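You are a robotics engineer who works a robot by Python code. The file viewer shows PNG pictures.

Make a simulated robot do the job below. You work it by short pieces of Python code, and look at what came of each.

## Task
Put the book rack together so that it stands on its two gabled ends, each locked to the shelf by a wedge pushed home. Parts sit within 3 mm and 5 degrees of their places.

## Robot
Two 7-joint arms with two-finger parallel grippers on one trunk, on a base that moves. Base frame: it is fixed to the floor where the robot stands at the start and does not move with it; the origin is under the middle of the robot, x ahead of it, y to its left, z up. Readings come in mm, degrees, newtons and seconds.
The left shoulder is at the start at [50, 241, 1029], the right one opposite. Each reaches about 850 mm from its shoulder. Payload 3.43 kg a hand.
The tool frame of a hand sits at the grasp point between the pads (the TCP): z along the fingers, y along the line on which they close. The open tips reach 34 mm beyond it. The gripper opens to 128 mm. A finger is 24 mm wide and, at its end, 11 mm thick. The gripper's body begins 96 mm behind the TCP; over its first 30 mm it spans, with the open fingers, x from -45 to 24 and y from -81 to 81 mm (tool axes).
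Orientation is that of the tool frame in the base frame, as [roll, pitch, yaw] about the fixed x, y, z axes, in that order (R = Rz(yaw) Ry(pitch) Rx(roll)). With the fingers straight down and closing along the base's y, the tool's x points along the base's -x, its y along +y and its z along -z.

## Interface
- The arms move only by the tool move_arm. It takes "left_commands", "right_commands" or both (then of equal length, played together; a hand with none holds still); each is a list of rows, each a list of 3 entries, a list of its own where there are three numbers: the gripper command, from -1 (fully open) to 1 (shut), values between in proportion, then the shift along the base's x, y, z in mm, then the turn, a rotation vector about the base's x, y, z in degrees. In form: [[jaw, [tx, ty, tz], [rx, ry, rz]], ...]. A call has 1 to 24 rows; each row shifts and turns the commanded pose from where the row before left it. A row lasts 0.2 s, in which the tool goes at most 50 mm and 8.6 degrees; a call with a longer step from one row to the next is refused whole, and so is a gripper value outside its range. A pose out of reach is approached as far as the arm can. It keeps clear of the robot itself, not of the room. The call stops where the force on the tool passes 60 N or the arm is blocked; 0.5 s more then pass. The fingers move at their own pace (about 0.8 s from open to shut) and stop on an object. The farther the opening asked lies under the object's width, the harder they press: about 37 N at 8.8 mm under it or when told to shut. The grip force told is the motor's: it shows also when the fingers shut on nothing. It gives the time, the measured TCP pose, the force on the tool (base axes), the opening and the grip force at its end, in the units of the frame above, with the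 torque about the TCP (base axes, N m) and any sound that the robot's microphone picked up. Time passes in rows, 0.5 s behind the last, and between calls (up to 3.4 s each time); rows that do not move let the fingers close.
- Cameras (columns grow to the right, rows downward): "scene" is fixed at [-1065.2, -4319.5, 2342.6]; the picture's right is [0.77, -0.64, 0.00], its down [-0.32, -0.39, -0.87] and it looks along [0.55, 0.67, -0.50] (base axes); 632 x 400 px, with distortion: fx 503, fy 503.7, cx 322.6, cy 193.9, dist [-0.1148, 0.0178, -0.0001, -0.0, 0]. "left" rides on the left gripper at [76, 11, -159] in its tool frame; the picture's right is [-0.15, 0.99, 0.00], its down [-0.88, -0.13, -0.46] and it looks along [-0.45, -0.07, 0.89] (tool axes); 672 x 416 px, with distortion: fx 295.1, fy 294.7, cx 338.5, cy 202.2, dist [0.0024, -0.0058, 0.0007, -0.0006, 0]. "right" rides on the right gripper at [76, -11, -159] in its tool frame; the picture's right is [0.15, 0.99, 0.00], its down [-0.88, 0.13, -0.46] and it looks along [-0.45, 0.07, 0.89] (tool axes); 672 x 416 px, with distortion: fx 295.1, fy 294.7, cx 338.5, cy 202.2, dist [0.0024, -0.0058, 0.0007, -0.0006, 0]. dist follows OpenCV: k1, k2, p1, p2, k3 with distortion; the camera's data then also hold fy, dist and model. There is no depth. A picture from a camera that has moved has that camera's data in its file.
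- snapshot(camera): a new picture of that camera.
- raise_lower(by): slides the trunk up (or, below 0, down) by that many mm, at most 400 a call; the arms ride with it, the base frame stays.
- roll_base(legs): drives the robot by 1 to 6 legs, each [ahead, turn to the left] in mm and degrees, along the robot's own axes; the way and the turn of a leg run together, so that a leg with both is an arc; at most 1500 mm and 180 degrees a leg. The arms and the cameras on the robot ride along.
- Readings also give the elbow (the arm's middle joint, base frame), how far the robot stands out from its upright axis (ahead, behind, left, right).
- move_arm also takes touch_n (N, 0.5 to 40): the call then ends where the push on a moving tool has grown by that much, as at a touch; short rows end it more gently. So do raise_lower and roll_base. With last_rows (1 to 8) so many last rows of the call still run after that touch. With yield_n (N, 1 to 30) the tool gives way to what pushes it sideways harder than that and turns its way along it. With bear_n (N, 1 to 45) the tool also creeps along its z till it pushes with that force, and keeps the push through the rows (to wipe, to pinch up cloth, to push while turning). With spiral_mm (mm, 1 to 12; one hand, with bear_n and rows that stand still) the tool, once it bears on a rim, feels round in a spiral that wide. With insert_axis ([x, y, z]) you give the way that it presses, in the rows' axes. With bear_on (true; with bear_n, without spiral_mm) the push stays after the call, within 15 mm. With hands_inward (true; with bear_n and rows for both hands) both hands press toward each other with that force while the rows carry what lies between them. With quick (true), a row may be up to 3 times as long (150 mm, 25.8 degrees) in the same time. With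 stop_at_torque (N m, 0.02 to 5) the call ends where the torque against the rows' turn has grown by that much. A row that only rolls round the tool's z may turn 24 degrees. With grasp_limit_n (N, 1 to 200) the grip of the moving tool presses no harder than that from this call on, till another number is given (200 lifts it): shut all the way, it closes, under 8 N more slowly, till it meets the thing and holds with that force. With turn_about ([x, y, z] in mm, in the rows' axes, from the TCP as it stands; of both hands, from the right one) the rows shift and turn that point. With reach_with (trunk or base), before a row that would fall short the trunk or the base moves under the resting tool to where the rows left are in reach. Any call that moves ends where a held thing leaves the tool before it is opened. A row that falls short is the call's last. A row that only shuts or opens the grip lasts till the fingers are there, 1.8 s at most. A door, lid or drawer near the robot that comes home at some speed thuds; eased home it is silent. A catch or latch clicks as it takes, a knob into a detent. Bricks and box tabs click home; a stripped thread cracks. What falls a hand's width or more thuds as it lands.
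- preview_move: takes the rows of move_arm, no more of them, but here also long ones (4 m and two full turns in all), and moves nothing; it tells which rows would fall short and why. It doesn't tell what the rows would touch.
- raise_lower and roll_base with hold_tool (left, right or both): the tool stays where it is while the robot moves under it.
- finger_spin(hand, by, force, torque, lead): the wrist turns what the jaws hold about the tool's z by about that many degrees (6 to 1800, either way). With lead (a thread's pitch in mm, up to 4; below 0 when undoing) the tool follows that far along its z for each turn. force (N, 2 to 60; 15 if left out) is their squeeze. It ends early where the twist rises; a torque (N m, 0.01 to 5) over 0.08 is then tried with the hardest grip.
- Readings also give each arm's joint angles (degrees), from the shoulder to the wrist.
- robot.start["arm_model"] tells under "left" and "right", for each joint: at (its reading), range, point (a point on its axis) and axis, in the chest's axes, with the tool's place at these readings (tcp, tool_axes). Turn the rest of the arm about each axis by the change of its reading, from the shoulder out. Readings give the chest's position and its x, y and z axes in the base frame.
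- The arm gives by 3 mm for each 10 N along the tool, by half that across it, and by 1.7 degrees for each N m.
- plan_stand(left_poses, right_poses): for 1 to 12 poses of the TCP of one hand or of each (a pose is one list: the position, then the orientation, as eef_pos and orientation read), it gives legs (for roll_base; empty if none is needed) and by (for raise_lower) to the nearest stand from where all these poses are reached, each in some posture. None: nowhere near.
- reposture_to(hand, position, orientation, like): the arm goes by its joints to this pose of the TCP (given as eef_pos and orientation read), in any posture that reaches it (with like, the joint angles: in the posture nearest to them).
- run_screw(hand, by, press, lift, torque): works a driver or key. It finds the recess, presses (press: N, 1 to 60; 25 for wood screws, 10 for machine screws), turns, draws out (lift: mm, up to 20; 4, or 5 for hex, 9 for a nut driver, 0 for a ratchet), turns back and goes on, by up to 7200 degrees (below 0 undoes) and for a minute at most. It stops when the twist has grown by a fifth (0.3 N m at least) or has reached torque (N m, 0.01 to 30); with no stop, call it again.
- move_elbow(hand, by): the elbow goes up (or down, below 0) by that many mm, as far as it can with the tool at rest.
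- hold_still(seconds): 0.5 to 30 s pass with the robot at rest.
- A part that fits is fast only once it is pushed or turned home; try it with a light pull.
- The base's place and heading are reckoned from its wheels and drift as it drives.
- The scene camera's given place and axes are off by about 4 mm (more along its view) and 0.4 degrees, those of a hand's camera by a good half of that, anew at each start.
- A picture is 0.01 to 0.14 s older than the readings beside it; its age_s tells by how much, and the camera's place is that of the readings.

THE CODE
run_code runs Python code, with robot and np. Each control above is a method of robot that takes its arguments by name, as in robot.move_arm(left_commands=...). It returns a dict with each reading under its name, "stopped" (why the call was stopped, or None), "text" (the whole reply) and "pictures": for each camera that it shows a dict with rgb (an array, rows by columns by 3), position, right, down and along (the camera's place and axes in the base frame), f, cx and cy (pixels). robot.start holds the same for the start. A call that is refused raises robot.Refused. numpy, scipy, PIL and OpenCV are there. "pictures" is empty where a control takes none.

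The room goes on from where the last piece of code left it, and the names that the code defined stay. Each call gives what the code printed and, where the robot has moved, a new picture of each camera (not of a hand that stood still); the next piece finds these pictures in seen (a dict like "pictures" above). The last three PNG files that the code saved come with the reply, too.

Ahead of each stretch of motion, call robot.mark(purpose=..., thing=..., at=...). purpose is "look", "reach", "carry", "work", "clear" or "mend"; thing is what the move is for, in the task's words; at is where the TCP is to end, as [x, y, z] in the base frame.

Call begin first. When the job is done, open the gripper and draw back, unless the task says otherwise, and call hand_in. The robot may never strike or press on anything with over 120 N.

Request:
begin()

```text
The code runs in /workdir/runs/start0.
t: 0.0
left_eef_pos: [490.1, 137.3, 1021.9]
left_orientation: [-180.0, 0.0, -180.0]
left_force: [-0.2, 0.7, 0.2]
left_wrist_torque: [-0.02, -0.01, 0.02]
left_opening: 127.9
left_finger_force: 0.0
left_joint angles: [108.6, 24.1, -75.5, 75.6, -77.8, 115.2, -123.6]
left_elbow: [323.9, 351.1, 1128.3]
right_eef_pos: [327.8, -178.2, 1126.8]
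right_orientation: [180.0, 0.0, -180.0]
right_force: [0.5, -0.3, -1.1]
right_wrist_torque: [0.02, -0.05, -0.02]
right_opening: 127.7
right_finger_force: 0.0
right_joint angles: [139.3, 38.4, -88.8, 95.5, -45.1, 115.2, -111.9]
right_elbow: [217.3, -418.6, 1224.6]
trunk travel left (down, up): [-200.0, 201.0]
robot x, y, heading: [-0.6, -1.2, -0.1]
stands out: [537.0, 280.0, 420.0, 480.0]
chest position: [-0.6, 0.6, 1028.8]
chest axes: [[1.0, 0.0, 0.0], [0.0, 1.0, 0.0], [0.0, 0.0, 1.0]]
at 0 s; pictures: scene, right, left
```

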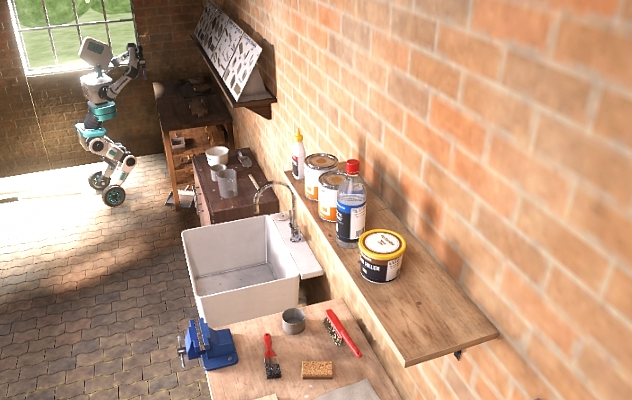

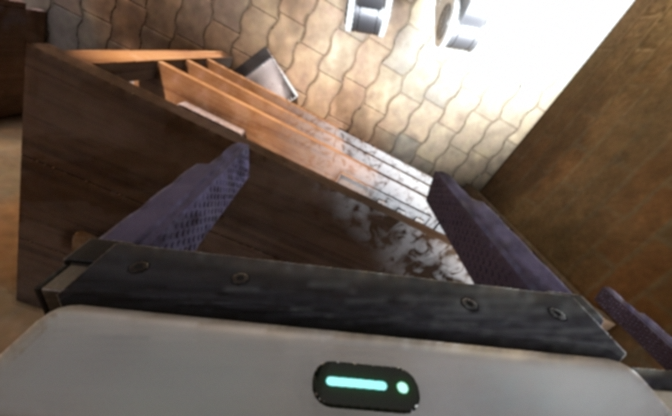

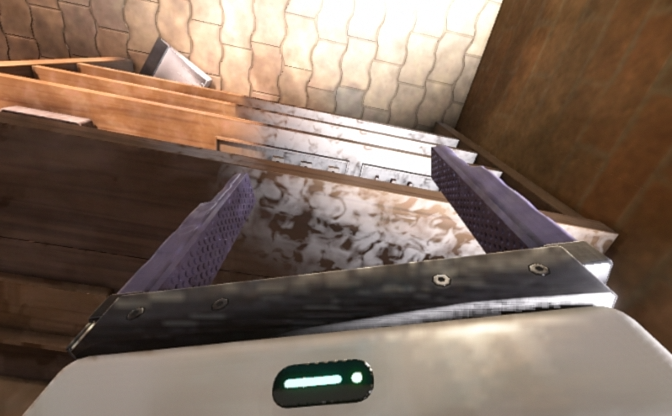

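```python
import numpy as np, cv2, json
from PIL import Image
s=robot.start
print(s.keys())
print(s['text'])
for k,v in s['pictures'].items():
    print(k,{a:(b if a!='rgb' else b.shape) for a,b in v.items()})
print(s['arm_model'])
im=s['pictures']['scene']['rgb']
Image.fromarray(im[20:220,60:300]).resize((1440,1200),Image.LANCZOS).save('a.png')
```

```text
dict_keys(['stopped', 'text', 't', 'left_eef_pos', 'left_orientation', 'left_force', 'left_wrist_torque', 'left_opening', 'left_finger_force', 'left_joint angles', 'left_elbow', 'right_eef_pos', 'right_orientation', 'right_force', 'right_wrist_torque', 'right_opening', 'right_finger_force', 'right_joint angles', 'right_elbow', 'trunk travel left (down, up)', 'robot x, y, heading', 'stands out', 'chest position', 'chest axes', 'pictures', 'arm_model'])
t: 0.0
left_eef_pos: [490.1, 137.3, 1021.9]
left_orientation: [-180.0, 0.0, -180.0]
left_force: [-0.2, 0.7, 0.2]
left_wrist_torque: [-0.02, -0.01, 0.02]
left_opening: 127.9
left_finger_force: 0.0
left_joint angles: [108.6, 24.1, -75.5, 75.6, -77.8, 115.2, -123.6]
left_elbow: [323.9, 351.1, 1128.3]
right_eef_pos: [327.8, -178.2, 1126.8]
right_orientation: [180.0, 0.0, -180.0]
right_force: [0.5, -0.3, -1.1]
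right_wrist_torque: [0.02, -0.05, -0.02]
right_opening: 127.7
right_finger_force: 0.0
right_joint angles: [139.3, 38.4, -88.8, 95.5, -45.1, 115.2, -111.9]
right_elbow: [217.3, -418.6, 1224.6]
trunk travel left (down, up): [-200.0, 201.0]
robot x, y, heading: [-0.6, -1.2, -0.1]
stands out: [537.0, 280.0, 420.0, 480.0]
chest position: [-0.6, 0.6, 1028.8]
chest axes: [[1.0, 0.0, 0.0], [0.0, 1.0, 0.0], [0.0, 0.0, 1.0]]
scene {'position': array([-1065.2, -4319.5,  2342.6]), 'right': array([ 0.7703, -0.6376,  0.    ]), 'down': array([-0.3197, -0.3862, -0.8652]), 'along': array([ 0.5517,  0.6665, -0.5013]), 'f': 503.0, 'cx': 322.6, 'cy': 193.9, 'fy': 503.7, 'dist': array([-1.148e-01,  1.780e-02, -1.000e-04, -0.000e+00,  0.000e+00]), 'model': 'radial', 'age_s': 0.031, 'rgb': (400, 632, 3)}
right {'position': array([ 250.9, -187.8, 1286. ]), 'right': array([-0.1456,  0.9893,  0.0022]), 'down': array([0.8808, 0.1286, 0.4557]), 'along': array([ 0.4505,  0.0683, -0.8901]), 'f': 295.1, 'cx': 338.5, 'cy': 202.2, 'fy': 294.7, 'dist': array([ 0.0024, -0.0058,  0.0007, -0.0006,  0.    ]), 'model': 'radial', 'age_s': 0.033, 'rgb': (416, 672, 3)}
left {'position': array([ 410.4,  147.4, 1182.2]), 'right': array([0.1474, 0.989 , 0.002 ]), 'down': array([ 0.8805, -0.1321,  0.4553]), 'along': array([ 0.4506, -0.0654, -0.8903]), 'f': 295.1, 'cx': 338.5, 'cy': 202.2, 'fy': 294.7, 'dist': array([ 0.0024, -0.0058,  0.0007, -0.0006,  0.    ]), 'model': 'radial', 'age_s': 0.02, 'rgb': (416, 672, 3)}
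{'left': {'at': [108.62, 24.1, -75.46, 75.56, -77.79, 115.16, -123.59], 'range': [[-66.0, 170.0], [-23.0, 147.0], [-147.0, 147.0], [2.0, 144.0], [-164.0, 164.0], [-115.0, 115.0], [-172.0, 172.0]], 'point': [[50.0, 176.7, 0.0], [50.0, 241.1, 0.0], [130.5, 279.1, 27.1], [324.1, 350.0, 97.7], [387.4, 290.0, 142.3], [489.6, 136.2, 229.1], [489.6, 136.2, 174.1]], 'axis': [[0.0, -1.0, 0.0], [-0.3193, 0.0, 0.9476], [-0.8651, -0.4083, -0.2915], [0.4062, -0.2291, -0.8846], [-0.5008, 0.7539, -0.4253], [0.833, 0.5533, 0.0], [-0.0001, 0.0, 1.0]], 'slides': [False, False, False, False, False, False, False], 'tcp': [489.6, 136.2, -6.9], 'tool_axes': [[-1.0, -0.0001, -0.0001], [-0.0001, 1.0, 0.0], [0.0001, 0.0, -1.0]]}, 'right': {'at': [139.33, 38.45, -88.76, 95.54, -45.09, 115.16, -111.85], 'range': [[-66.0, 170.0], [-23.0, 147.0], [-147.0, 147.0], [2.0, 144.0], [-164.0, 164.0], [-115.0, 115.0], [-172.0, 172.0]], 'point': [[50.0, -176.8, 0.0], [50.0, -241.2, 0.0], [97.5, -299.0, 55.2], [216.0, -418.3, 193.9], [259.3, -348.5, 247.5], [328.2, -177.3, 334.4], [328.1, -177.2, 279.4]], 'axis': [[0.0, -1.0, 0.0], [0.7585, 0.0, -0.6516], [0.5103, -0.6218, 0.5941], [-0.7671, -0.017, 0.6413], [0.3376, 0.8394, 0.426], [-0.9279, 0.3728, 0.0008], [-0.0004, 0.0011, -1.0]], 'slides': [False, False, False, False, False, False, False], 'tcp': [328.1, -177.0, 98.4], 'tool_axes': [[-1.0, 0.0006, 0.0004], [0.0006, 1.0, 0.0011], [-0.0004, 0.0011, -1.0]]}}
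at 0 s; pictures: a.png
```

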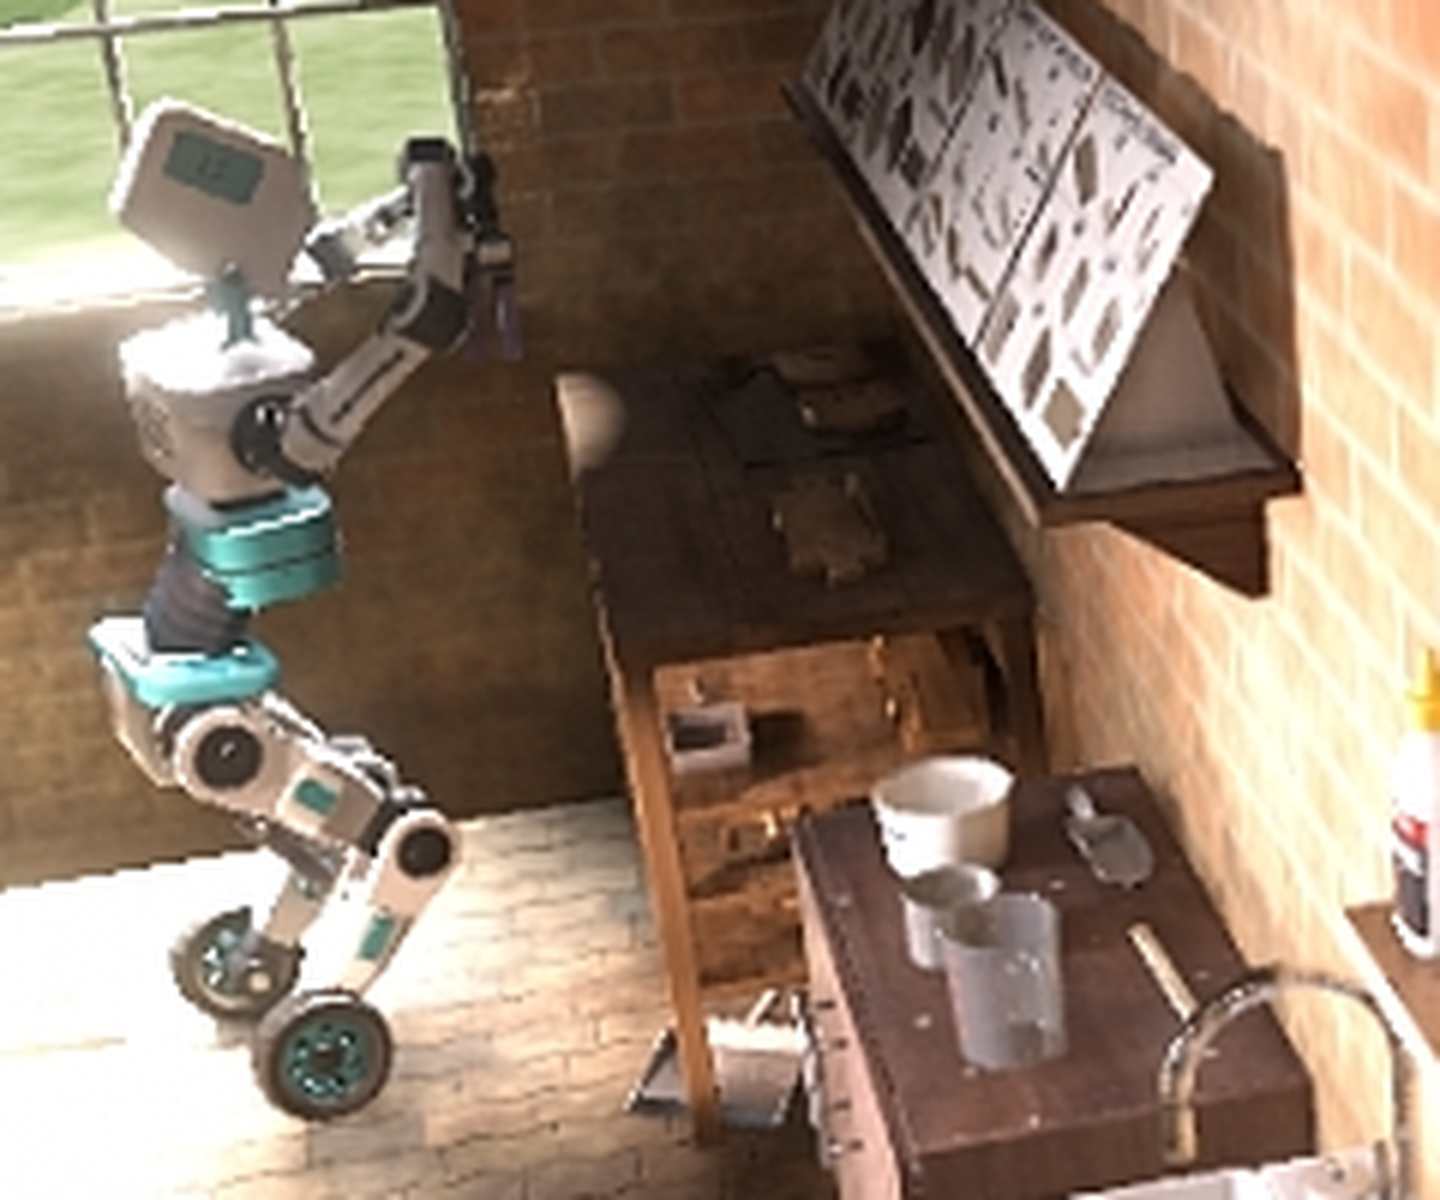

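```python
from scipy.spatial.transform import Rotation as Rot
def snap(cam):
    r=robot.snapshot(camera=cam)
    return r['pictures'][cam] if 'pictures' in r else r
def avg(cam,n=8):
    ps=[snap(cam) for i in range(n)]
    p=dict(ps[-1]); p['rgb']=np.mean([q['rgb'].astype(float) for q in ps],axis=0)
    return p
def Kd(p):
    return np.array([[p['f'],0,p['cx']],[0,p.get('fy',p['f']),p['cy']],[0,0,1.]]),np.array(p.get('dist',np.zeros(5)),float)
def Rc(p): return np.array([p['right'],p['down'],p['along']],float)
def ray(p,u,v):
    K,d=Kd(p)
    x=cv2.undistortPoints(np.array([[[u,v]]],float),K,d)[0,0]
    r=Rc(p).T@np.array([x[0],x[1],1.]); return r/np.linalg.norm(r)
def onz(p,u,v,z):
    r=ray(p,u,v); o=np.array(p['position'],float); return o+r*(z-o[2])/r[2]
def proj(p,X):
    X=np.atleast_2d(np.array(X,float)); K,d=Kd(p)
    Y=(X-p['position'])@Rc(p).T
    return cv2.projectPoints(Y,np.zeros(3),np.zeros(3),K,d)[0][:,0]
def tri(obs):
    A=np.zeros((3,3));b=np.zeros(3)
    for p,u,v in obs:
        r=ray(p,u,v);M=np.eye(3)-np.outer(r,r);A+=M;b+=M@p['position']
    X=np.linalg.solve(A,b)
    return X,[np.round(proj(p,X)[0]-[u,v],1) for p,u,v in obs]
def show(p,name,box=None,sc=2,gam=1.0,gain=1.0,grid=0):
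    im=np.asarray(p['rgb'] if isinstance(p,dict) else p).astype(float)
    if box is None: box=(0,0,im.shape[1],im.shape[0])
    x0,y0,x1,y1=box
    c=im[y0:y1,x0:x1]
    c=np.clip(gain*c/255,0,1)**gam*255
    c=cv2.resize(c,None,fx=sc,fy=sc,interpolation=cv2.INTER_CUBIC)
    c=np.ascontiguousarray(np.clip(c,0,255).astype(np.uint8))
    if grid:
        for x in range((x0//grid+1)*grid,x1,grid):
            X=int((x-x0+.5)*sc); cv2.line(c,(X,0),(X,8),(0,255,255),1); cv2.putText(c,str(x),(X-12,20),0,.4,(0,255,255),1)
            for y in range((y0//grid+1)*grid,y1,grid):
                Y=int((y-y0+.5)*sc); cv2.circle(c,(X,Y),1,(0,255,255),-1)
        for y in range((y0//grid+1)*grid,y1,grid):
            Y=int((y-y0+.5)*sc); cv2.line(c,(0,Y),(8,Y),(0,255,255),1); cv2.putText(c,str(y),(10,Y+4),0,.4,(0,255,255),1)
    Image.fromarray(c).save(name); return c
S0=avg('scene',16)
show(S0,'a.png',(145,65,245,145),14,0.6,1.8,10)
show(S0,'b.png',(180,0,290,125),10,1,1,10)
print(S0['age_s'], robot.snapshot(camera='scene').get('t'))
```

```text
0.031 None
at 0 s; pictures: a.png, b.png
```

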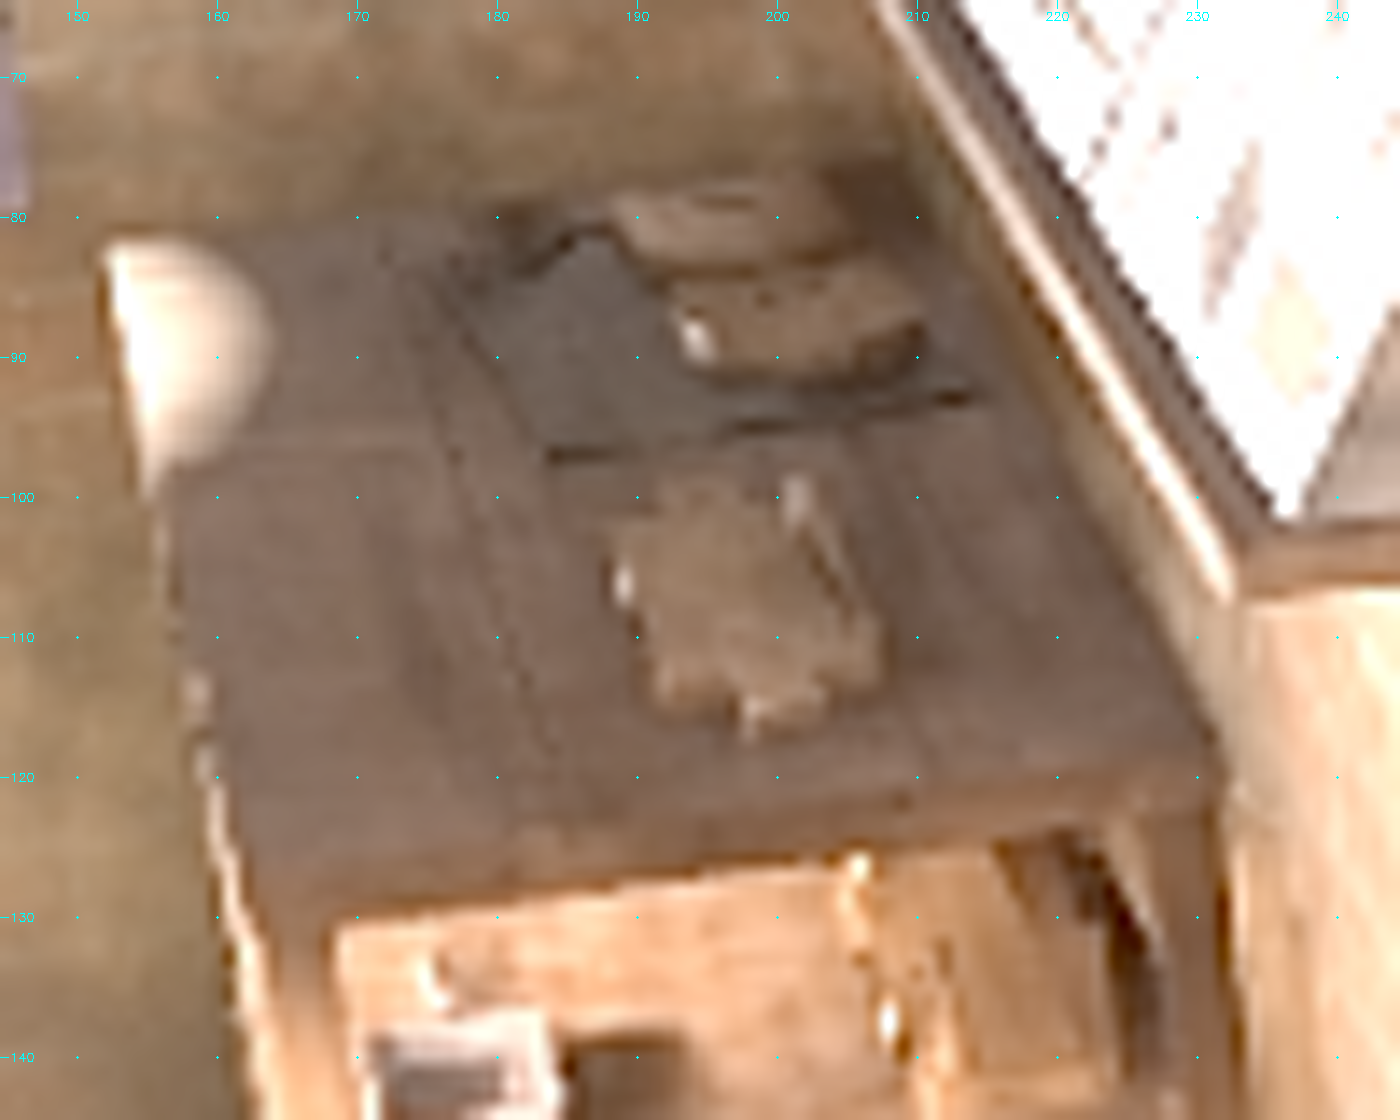

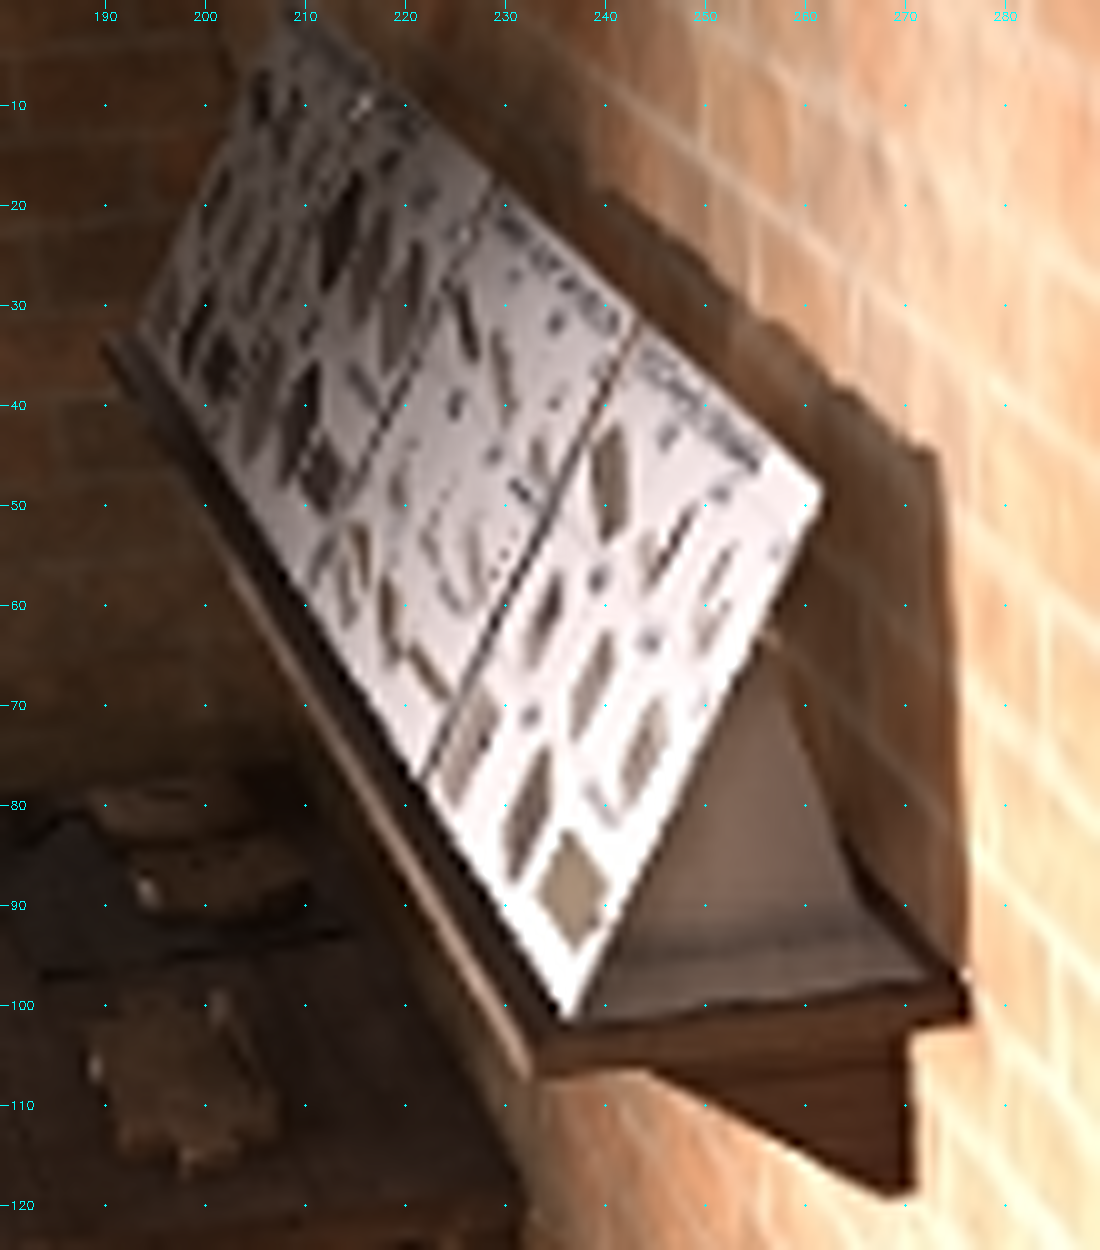

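```python
L0=s['pictures']['left'];R0=s['pictures']['right']
show(L0,'a.png',None,2,0.6,1.2,50); show(R0,'b.png',None,2,0.6,1.2,50)
A,e=tri([(S0,152,82),(L0,617,233)]);print(A,e)
B,e=tri([(S0,163,127),(R0,28,44)]);print(B,e)
for z in (750,800,850):
  print(z)
  for n,(u,v) in dict(FL=(152,82),FR=(163,127),BR=(231,118),BL=(208,75),shelf=(197,107),g1=(201,87),g2=(197,80),mat=(183,97),mat2=(214,93)).items():
    print(' ',n,onz(S0,u,v,z).round())
```

```text
[705.02414889 512.71117948 825.9968915 ] [array([-0.3,  0.3]), array([0.2, 3.1])]
[ 311.71910084 -634.08339286  805.55661689] [array([-0.8,  0.4]), array([-1.2,  5. ])]
750
  FL [801. 762. 750.]
  FR [ 371. -497.  750.]
  BR [ 910. -696.  750.]
  BL [1370.  579.  750.]
  shelf [ 812. -253.  750.]
  g1 [1115.  251.  750.]
  g2 [1195.  496.  750.]
  mat [837.  90. 750.]
  mat2 [1124.   -6.  750.]
800
  FL [742. 603. 800.]
  FR [ 326. -617.  800.]
  BR [ 848. -810.  800.]
  BL [1294.  425.  800.]
  shelf [ 753. -381.  800.]
  g1 [1047.  108.  800.]
  g2 [1124.  344.  800.]
  mat [778. -48. 800.]
  mat2 [1055. -141.  800.]
850
  FL [683. 443. 850.]
  FR [ 281. -737.  850.]
  BR [ 786. -924.  850.]
  BL [1217.  272.  850.]
  shelf [ 694. -509.  850.]
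  g1 [978. -36. 850.]
  g2 [1053.  193.  850.]
  mat [ 718. -186.  850.]
  mat2 [ 986. -277.  850.]
at 0 s; pictures: a.png, b.png
```

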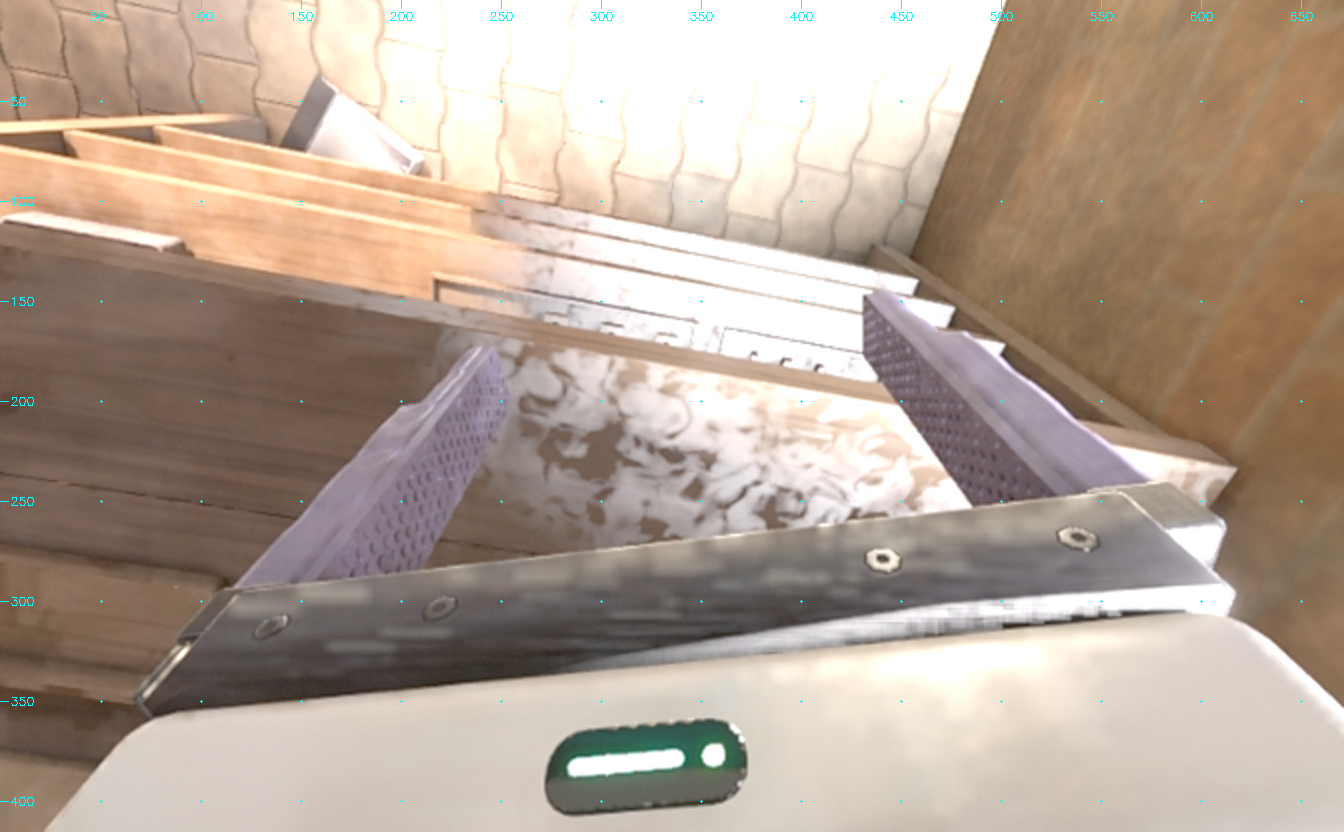

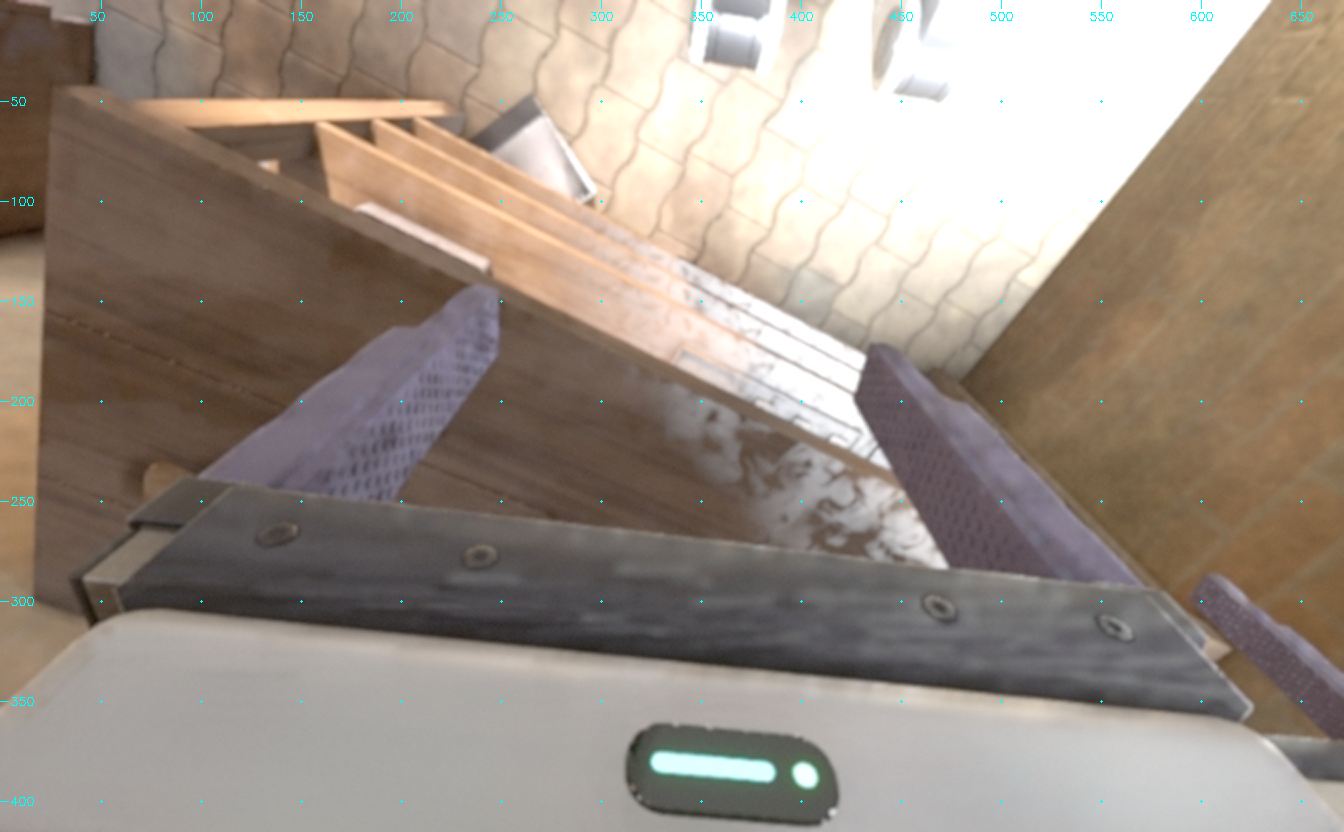

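```python
LAST=dict(s)
def upd(r):
    global LAST
    for k,v in r.items():
        if k!='pictures': LAST[k]=v
    return r
def P(h): return np.array(LAST[h+'_eef_pos'],float)
def RR(h): return Rot.from_euler('xyz',LAST[h+'_orientation'],degrees=True)
def eul(R): return R.as_euler('xyz',degrees=True)
RD=Rot.from_matrix(np.diag([-1.,1,-1]))
def rz(a): return Rot.from_euler('z',a,degrees=True)
def ry(a): return Rot.from_euler('y',a,degrees=True)
def rx(a): return Rot.from_euler('x',a,degrees=True)
def ori(yaw,pitch=0,roll=0): return rz(yaw)*ry(-pitch)*RD*rz(roll)
JAW={'left':-1.,'right':-1.}
def jw(mm): return float(np.clip(1-2*mm/128.,-1,1))
def seg(p0,R0,p1,R1,jaw,step=45,ast=8,n=None):
    d=np.array(p1,float)-p0; w=(R1*R0.inv()).as_rotvec(degrees=True)
    if n is None: n=int(max(1,np.ceil(np.linalg.norm(d)/step),np.ceil(np.linalg.norm(w)/ast)))
    return [[float(jaw),(d/n).tolist(),(w/n).tolist()] for i in range(n)]
def path(h,wps,p0=None,R0=None):
    p=P(h) if p0 is None else np.array(p0,float);R=RR(h) if R0 is None else R0;j=JAW[h];out=[]
    for w in wps:
        p1=np.array(w.get('p',p),float);R1=w.get('R',R);j=w.get('j',j)
        out+=seg(p,R,p1,R1,j,w.get('step',45),w.get('ast',8),w.get('n'));p,R=p1,R1
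    return out
def brief(r):
    print('t',r.get('t'),'stopped:',r.get('stopped'))
    for h in('left','right'):
        if h+'_eef_pos' in r: print(' ',h,r[h+'_eef_pos'],r[h+'_orientation'],'F',r[h+'_force'],'T',r[h+'_wrist_torque'],'open',r[h+'_opening'],r[h+'_finger_force'],'q',r[h+'_joint angles'])
    known=('t:','left_','right_','chest','stands','trunk','robot x')
    for l in r['text'].split('\n'):
        if not l.startswith(known): print('  >',l)
def go(L=None,R=None,quiet=False,**kw):
    if L is not None and R is not None:
        n=max(len(L),len(R))
        L=L+[[L[-1][0],[0,0,0],[0,0,0]]]*(n-len(L));R=R+[[R[-1][0],[0,0,0],[0,0,0]]]*(n-len(R))
    n=len(L if L is not None else R)
    for i in range(0,n,24):
        a={}
        if L is not None: a['left_commands']=L[i:i+24];JAW['left']=L[i:i+24][-1][0]
        if R is not None: a['right_commands']=R[i:i+24];JAW['right']=R[i:i+24][-1][0]
        r=upd(robot.move_arm(**a,**kw))
        if r['stopped']: break
    if not quiet: brief(r)
    return r
def pv(L=None,R=None):
    a={}
    if L is not None and R is not None:
        n=max(len(L),len(R))
        L=L+[[L[-1][0],[0,0,0],[0,0,0]]]*(n-len(L));R=R+[[R[-1][0],[0,0,0],[0,0,0]]]*(n-len(R))
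    if L is not None:a['left_commands']=L
    if R is not None:a['right_commands']=R
    r=robot.preview_move(**a);print(r['text']);return r
th=np.radians(-18.8);nn=np.array([np.cos(th),np.sin(th),0]);tt=np.array([-np.sin(th),np.cos(th),0])
def onplane(p,u,v,n,d):
    r=ray(p,u,v);o=np.array(p['position'],float);return o+r*(d-o@n)/(r@n)
X=onplane(S0,276,98,nn,1060);print(X,X@tt)
for uv in[(233,103),(190,33),(236,101)]:
    Y=onz(S0,*uv,X[2]);print(Y,Y@nn,Y@tt)
Lr=path('left',[dict(p=[600,120,1130],R=ori(-15,25),n=8)])
Rr=path('right',[dict(p=[520,-260,1260],R=ori(-10,62),n=8)])
pv(Lr,Rr)
```

```text
[  372.71962893 -2194.35468779  1450.51378382] -1957.1694912867722
[  157.72876894 -2112.32720236  1450.51378382] 830.0444168408238 -1948.8024118527032
[ 759.76794533 -399.36119698 1450.51378382] 847.9341770968805 -133.20783652617249
[  185.60198266 -2095.99988454  1450.51378382] 851.1688395527514 -1924.3635879291908
every row is in reach
at 0 s; pictures: scene
```

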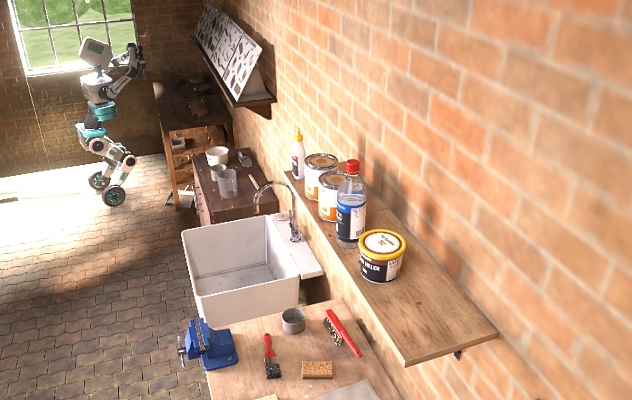

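```python
Lr=path('left',[dict(p=[680,170,1090],R=ori(-8,28),n=7)])
Rr=path('right',[dict(p=[560,-260,1090],R=ori(-19,24),n=7)])
pv(Lr,Rr)
robot.mark(purpose='look',thing='book rack parts',at=[680,170,1090])
r=go(Lr,Rr)
L1=r['pictures']['left'];R1=r['pictures']['right']
def show2(p,name,sc=2,gam=.6,gain=1.3,grid=50,box=None): return show(p,name,box,sc,gam,gain,grid)
show2(L1,'a.png');show2(R1,'b.png')
```

```text
every row is in reach
t 1.9 stopped: None
  left [679.5, 168.5, 1089.5] [-179.9, 27.8, 171.9] F [0.2, 0.5, 0.1] T [0.03, -0.02, 0.0] open 127.9 0.0 q [116.3, 13.4, -86.7, 38.4, -89.6, 89.3, -162.2]
  right [558.5, -258.8, 1089.7] [-179.8, 23.9, 161.4] F [0.1, 0.6, -0.3] T [-0.02, 0.0, 0.03] open 127.7 0.1 q [133.9, 34.8, -107.3, 76.8, -78.0, 94.2, -123.8]
  > left joints allow a turn about the tool's z of: [10.0, -330.0]
  > right joints allow a turn about the tool's z of: [300.0, -50.0]
Traceback (most recent call last):
  File "code5", line 7, in <module>
    L1=r['pictures']['left'];R1=r['pictures']['right']
       ~~~~~~~~~~~~~^^^^^^^^
KeyError: 'left'
at 2 s; pictures: scene, right, left
```

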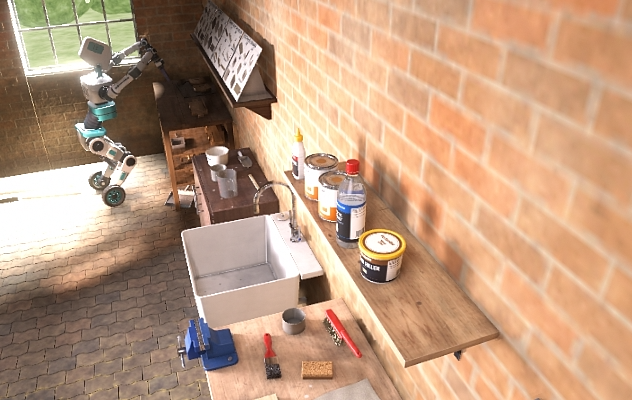

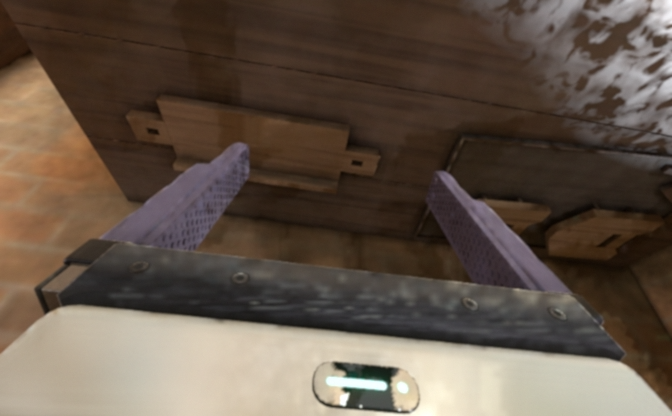

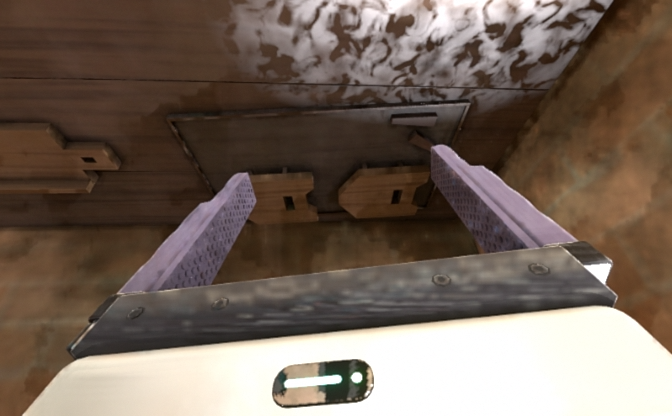

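```python
def show2(p,name,sc=2,gam=.6,gain=1.3,grid=50,box=None): return show(p,name,box,sc,gam,gain,grid)
L1=seen['left'];R1=seen['right']
a=snap('left');b=snap('left');print(np.abs(a['rgb'].astype(int)-b['rgb']).mean())
show2(L1,'a.png',5,.65,2.2,20,(200,80,500,240));show2(R1,'b.png',5,.65,2.2,20,(110,70,410,220));show2(R1,'c.png',6,.65,2.2,20,(420,120,672,280))
```

```text
5.959805927579365
at 2 s; pictures: a.png, b.png, c.png
```

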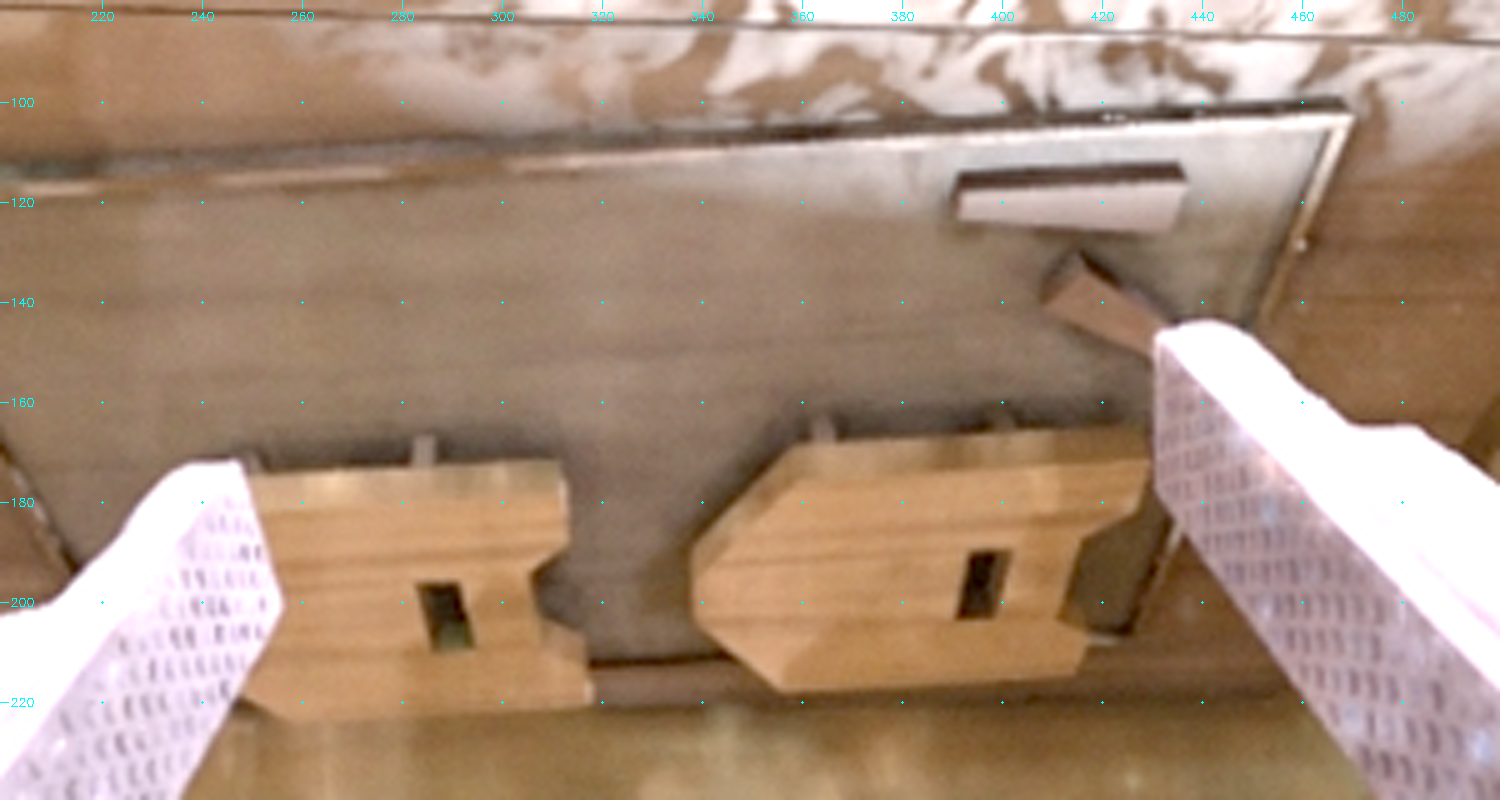

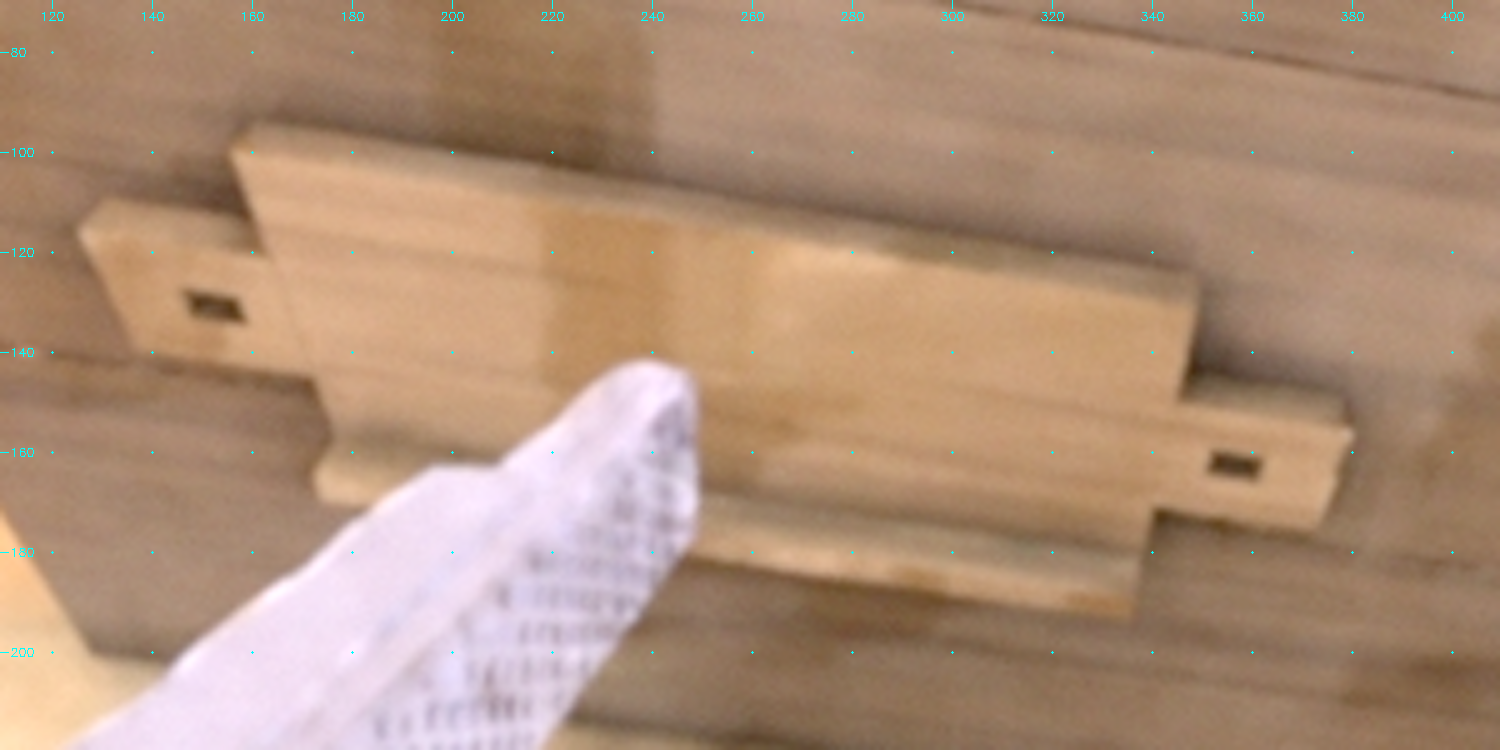

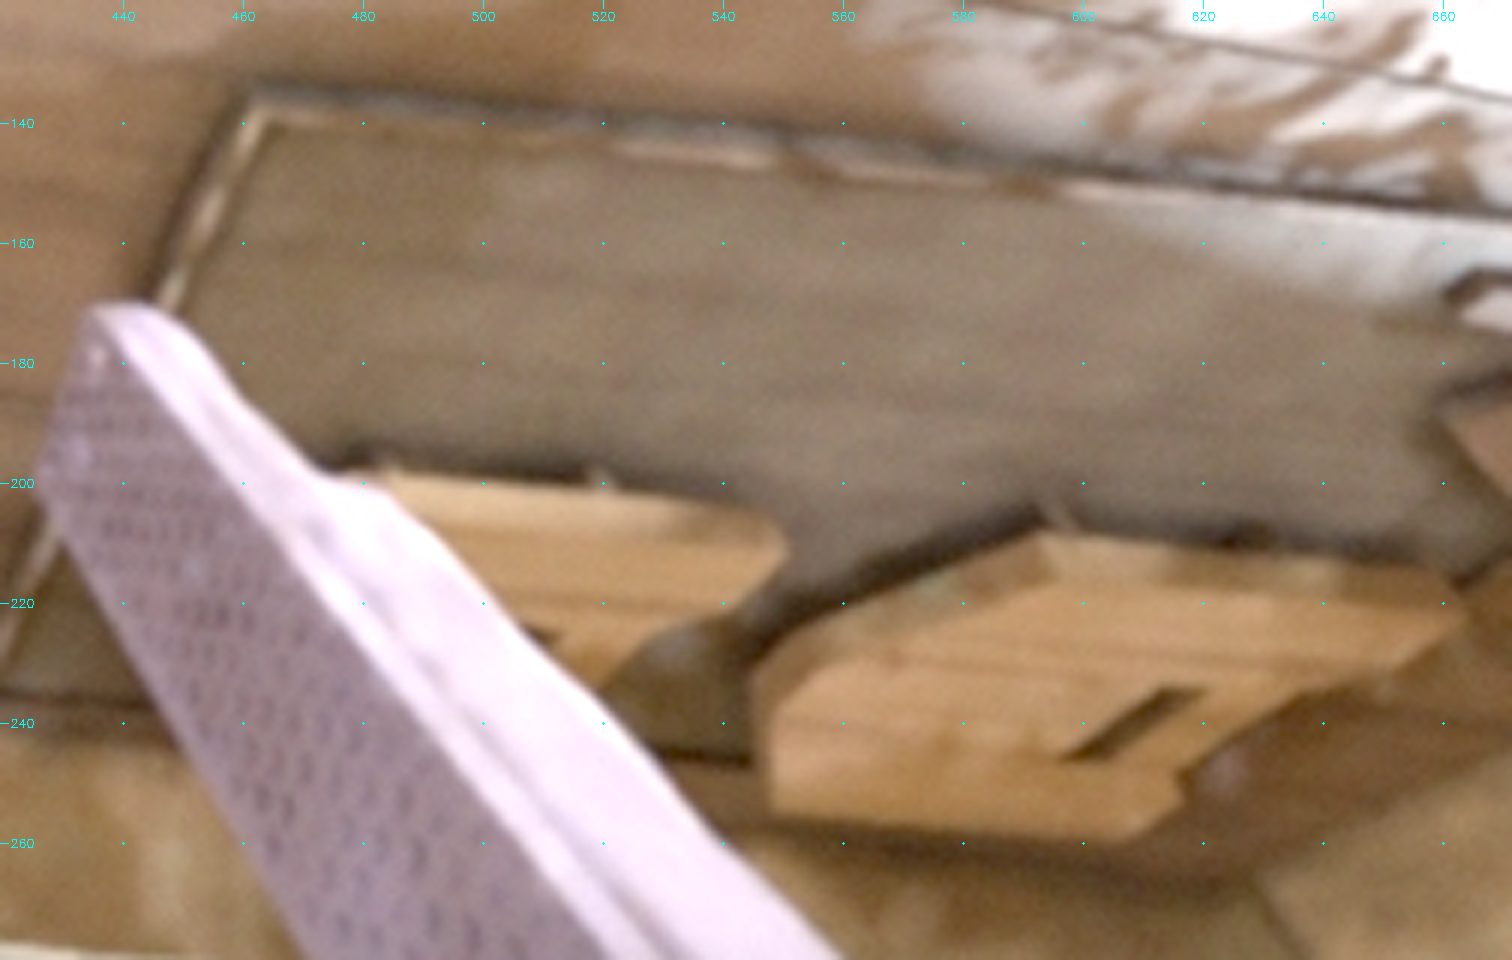

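```python
L1=avg('left',12);R1=avg('right',12);S1=avg('scene',16)
show2(L1,'a.png',9,.7,2.6,10,(0,110,140,210));show2(R1,'b.png',9,.7,2.6,10,(270,100,410,200));show2(L1,'c.png',9,.7,2.6,10,(320,95,480,230))
def NT(X): X=np.array(X,float);return np.array([X@nn,X@tt,X[2]]).round(1)
def XY(n,t,z): return nn*n+tt*t+np.array([0,0,z])
for name,l,r_ in [('tray',(168,116),(463,138)),('g2 foot',(429,171),(663,221)),('g2 mort',(396,196),(609,240)),('g2 far foot',(414,214),(609,259)),('g2 sh',(360,175),(594,216)),('g1 foot',(313,177),(551,210)),('hole',(89,159),(356.5,162.5))]:
    X,e=tri([(L1,*l),(R1,*r_)]);print(name,X.round(),NT(X),e)
```

```text
tray [ 762. -110.  805.] [756.8 141.9 805.2] [array([0.2, 1.1]), array([ 0.2, -1.1])]
g2 foot [995. 276. 838.] [852.9 582.  837.8] [array([-0. , -0.4]), array([-0.1,  0.4])]
g2 mort [1050.  207.  841.] [927.7 534.4 840.7] [array([0., 0.]), array([-0.1,  0. ])]
g2 far foot [1127.  238.  846.] [990.  588.4 845.6] [array([ 0. , -0.1]), array([-0.1,  0.2])]
g2 sh [968. 149. 834.] [868.6 453.1 833.6] [array([0. , 0.3]), array([-0. , -0.2])]
g1 foot [940.  65. 835.] [869.3 364.1 834.8] [array([-0. , -0.4]), array([-0.1,  0.4])]
hole [ 788. -289.  813.] [839.1 -19.5 813. ] [array([-0.1, -0.2]), array([-0. ,  0.2])]
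at 2 s; pictures: a.png, b.png, c.png
```

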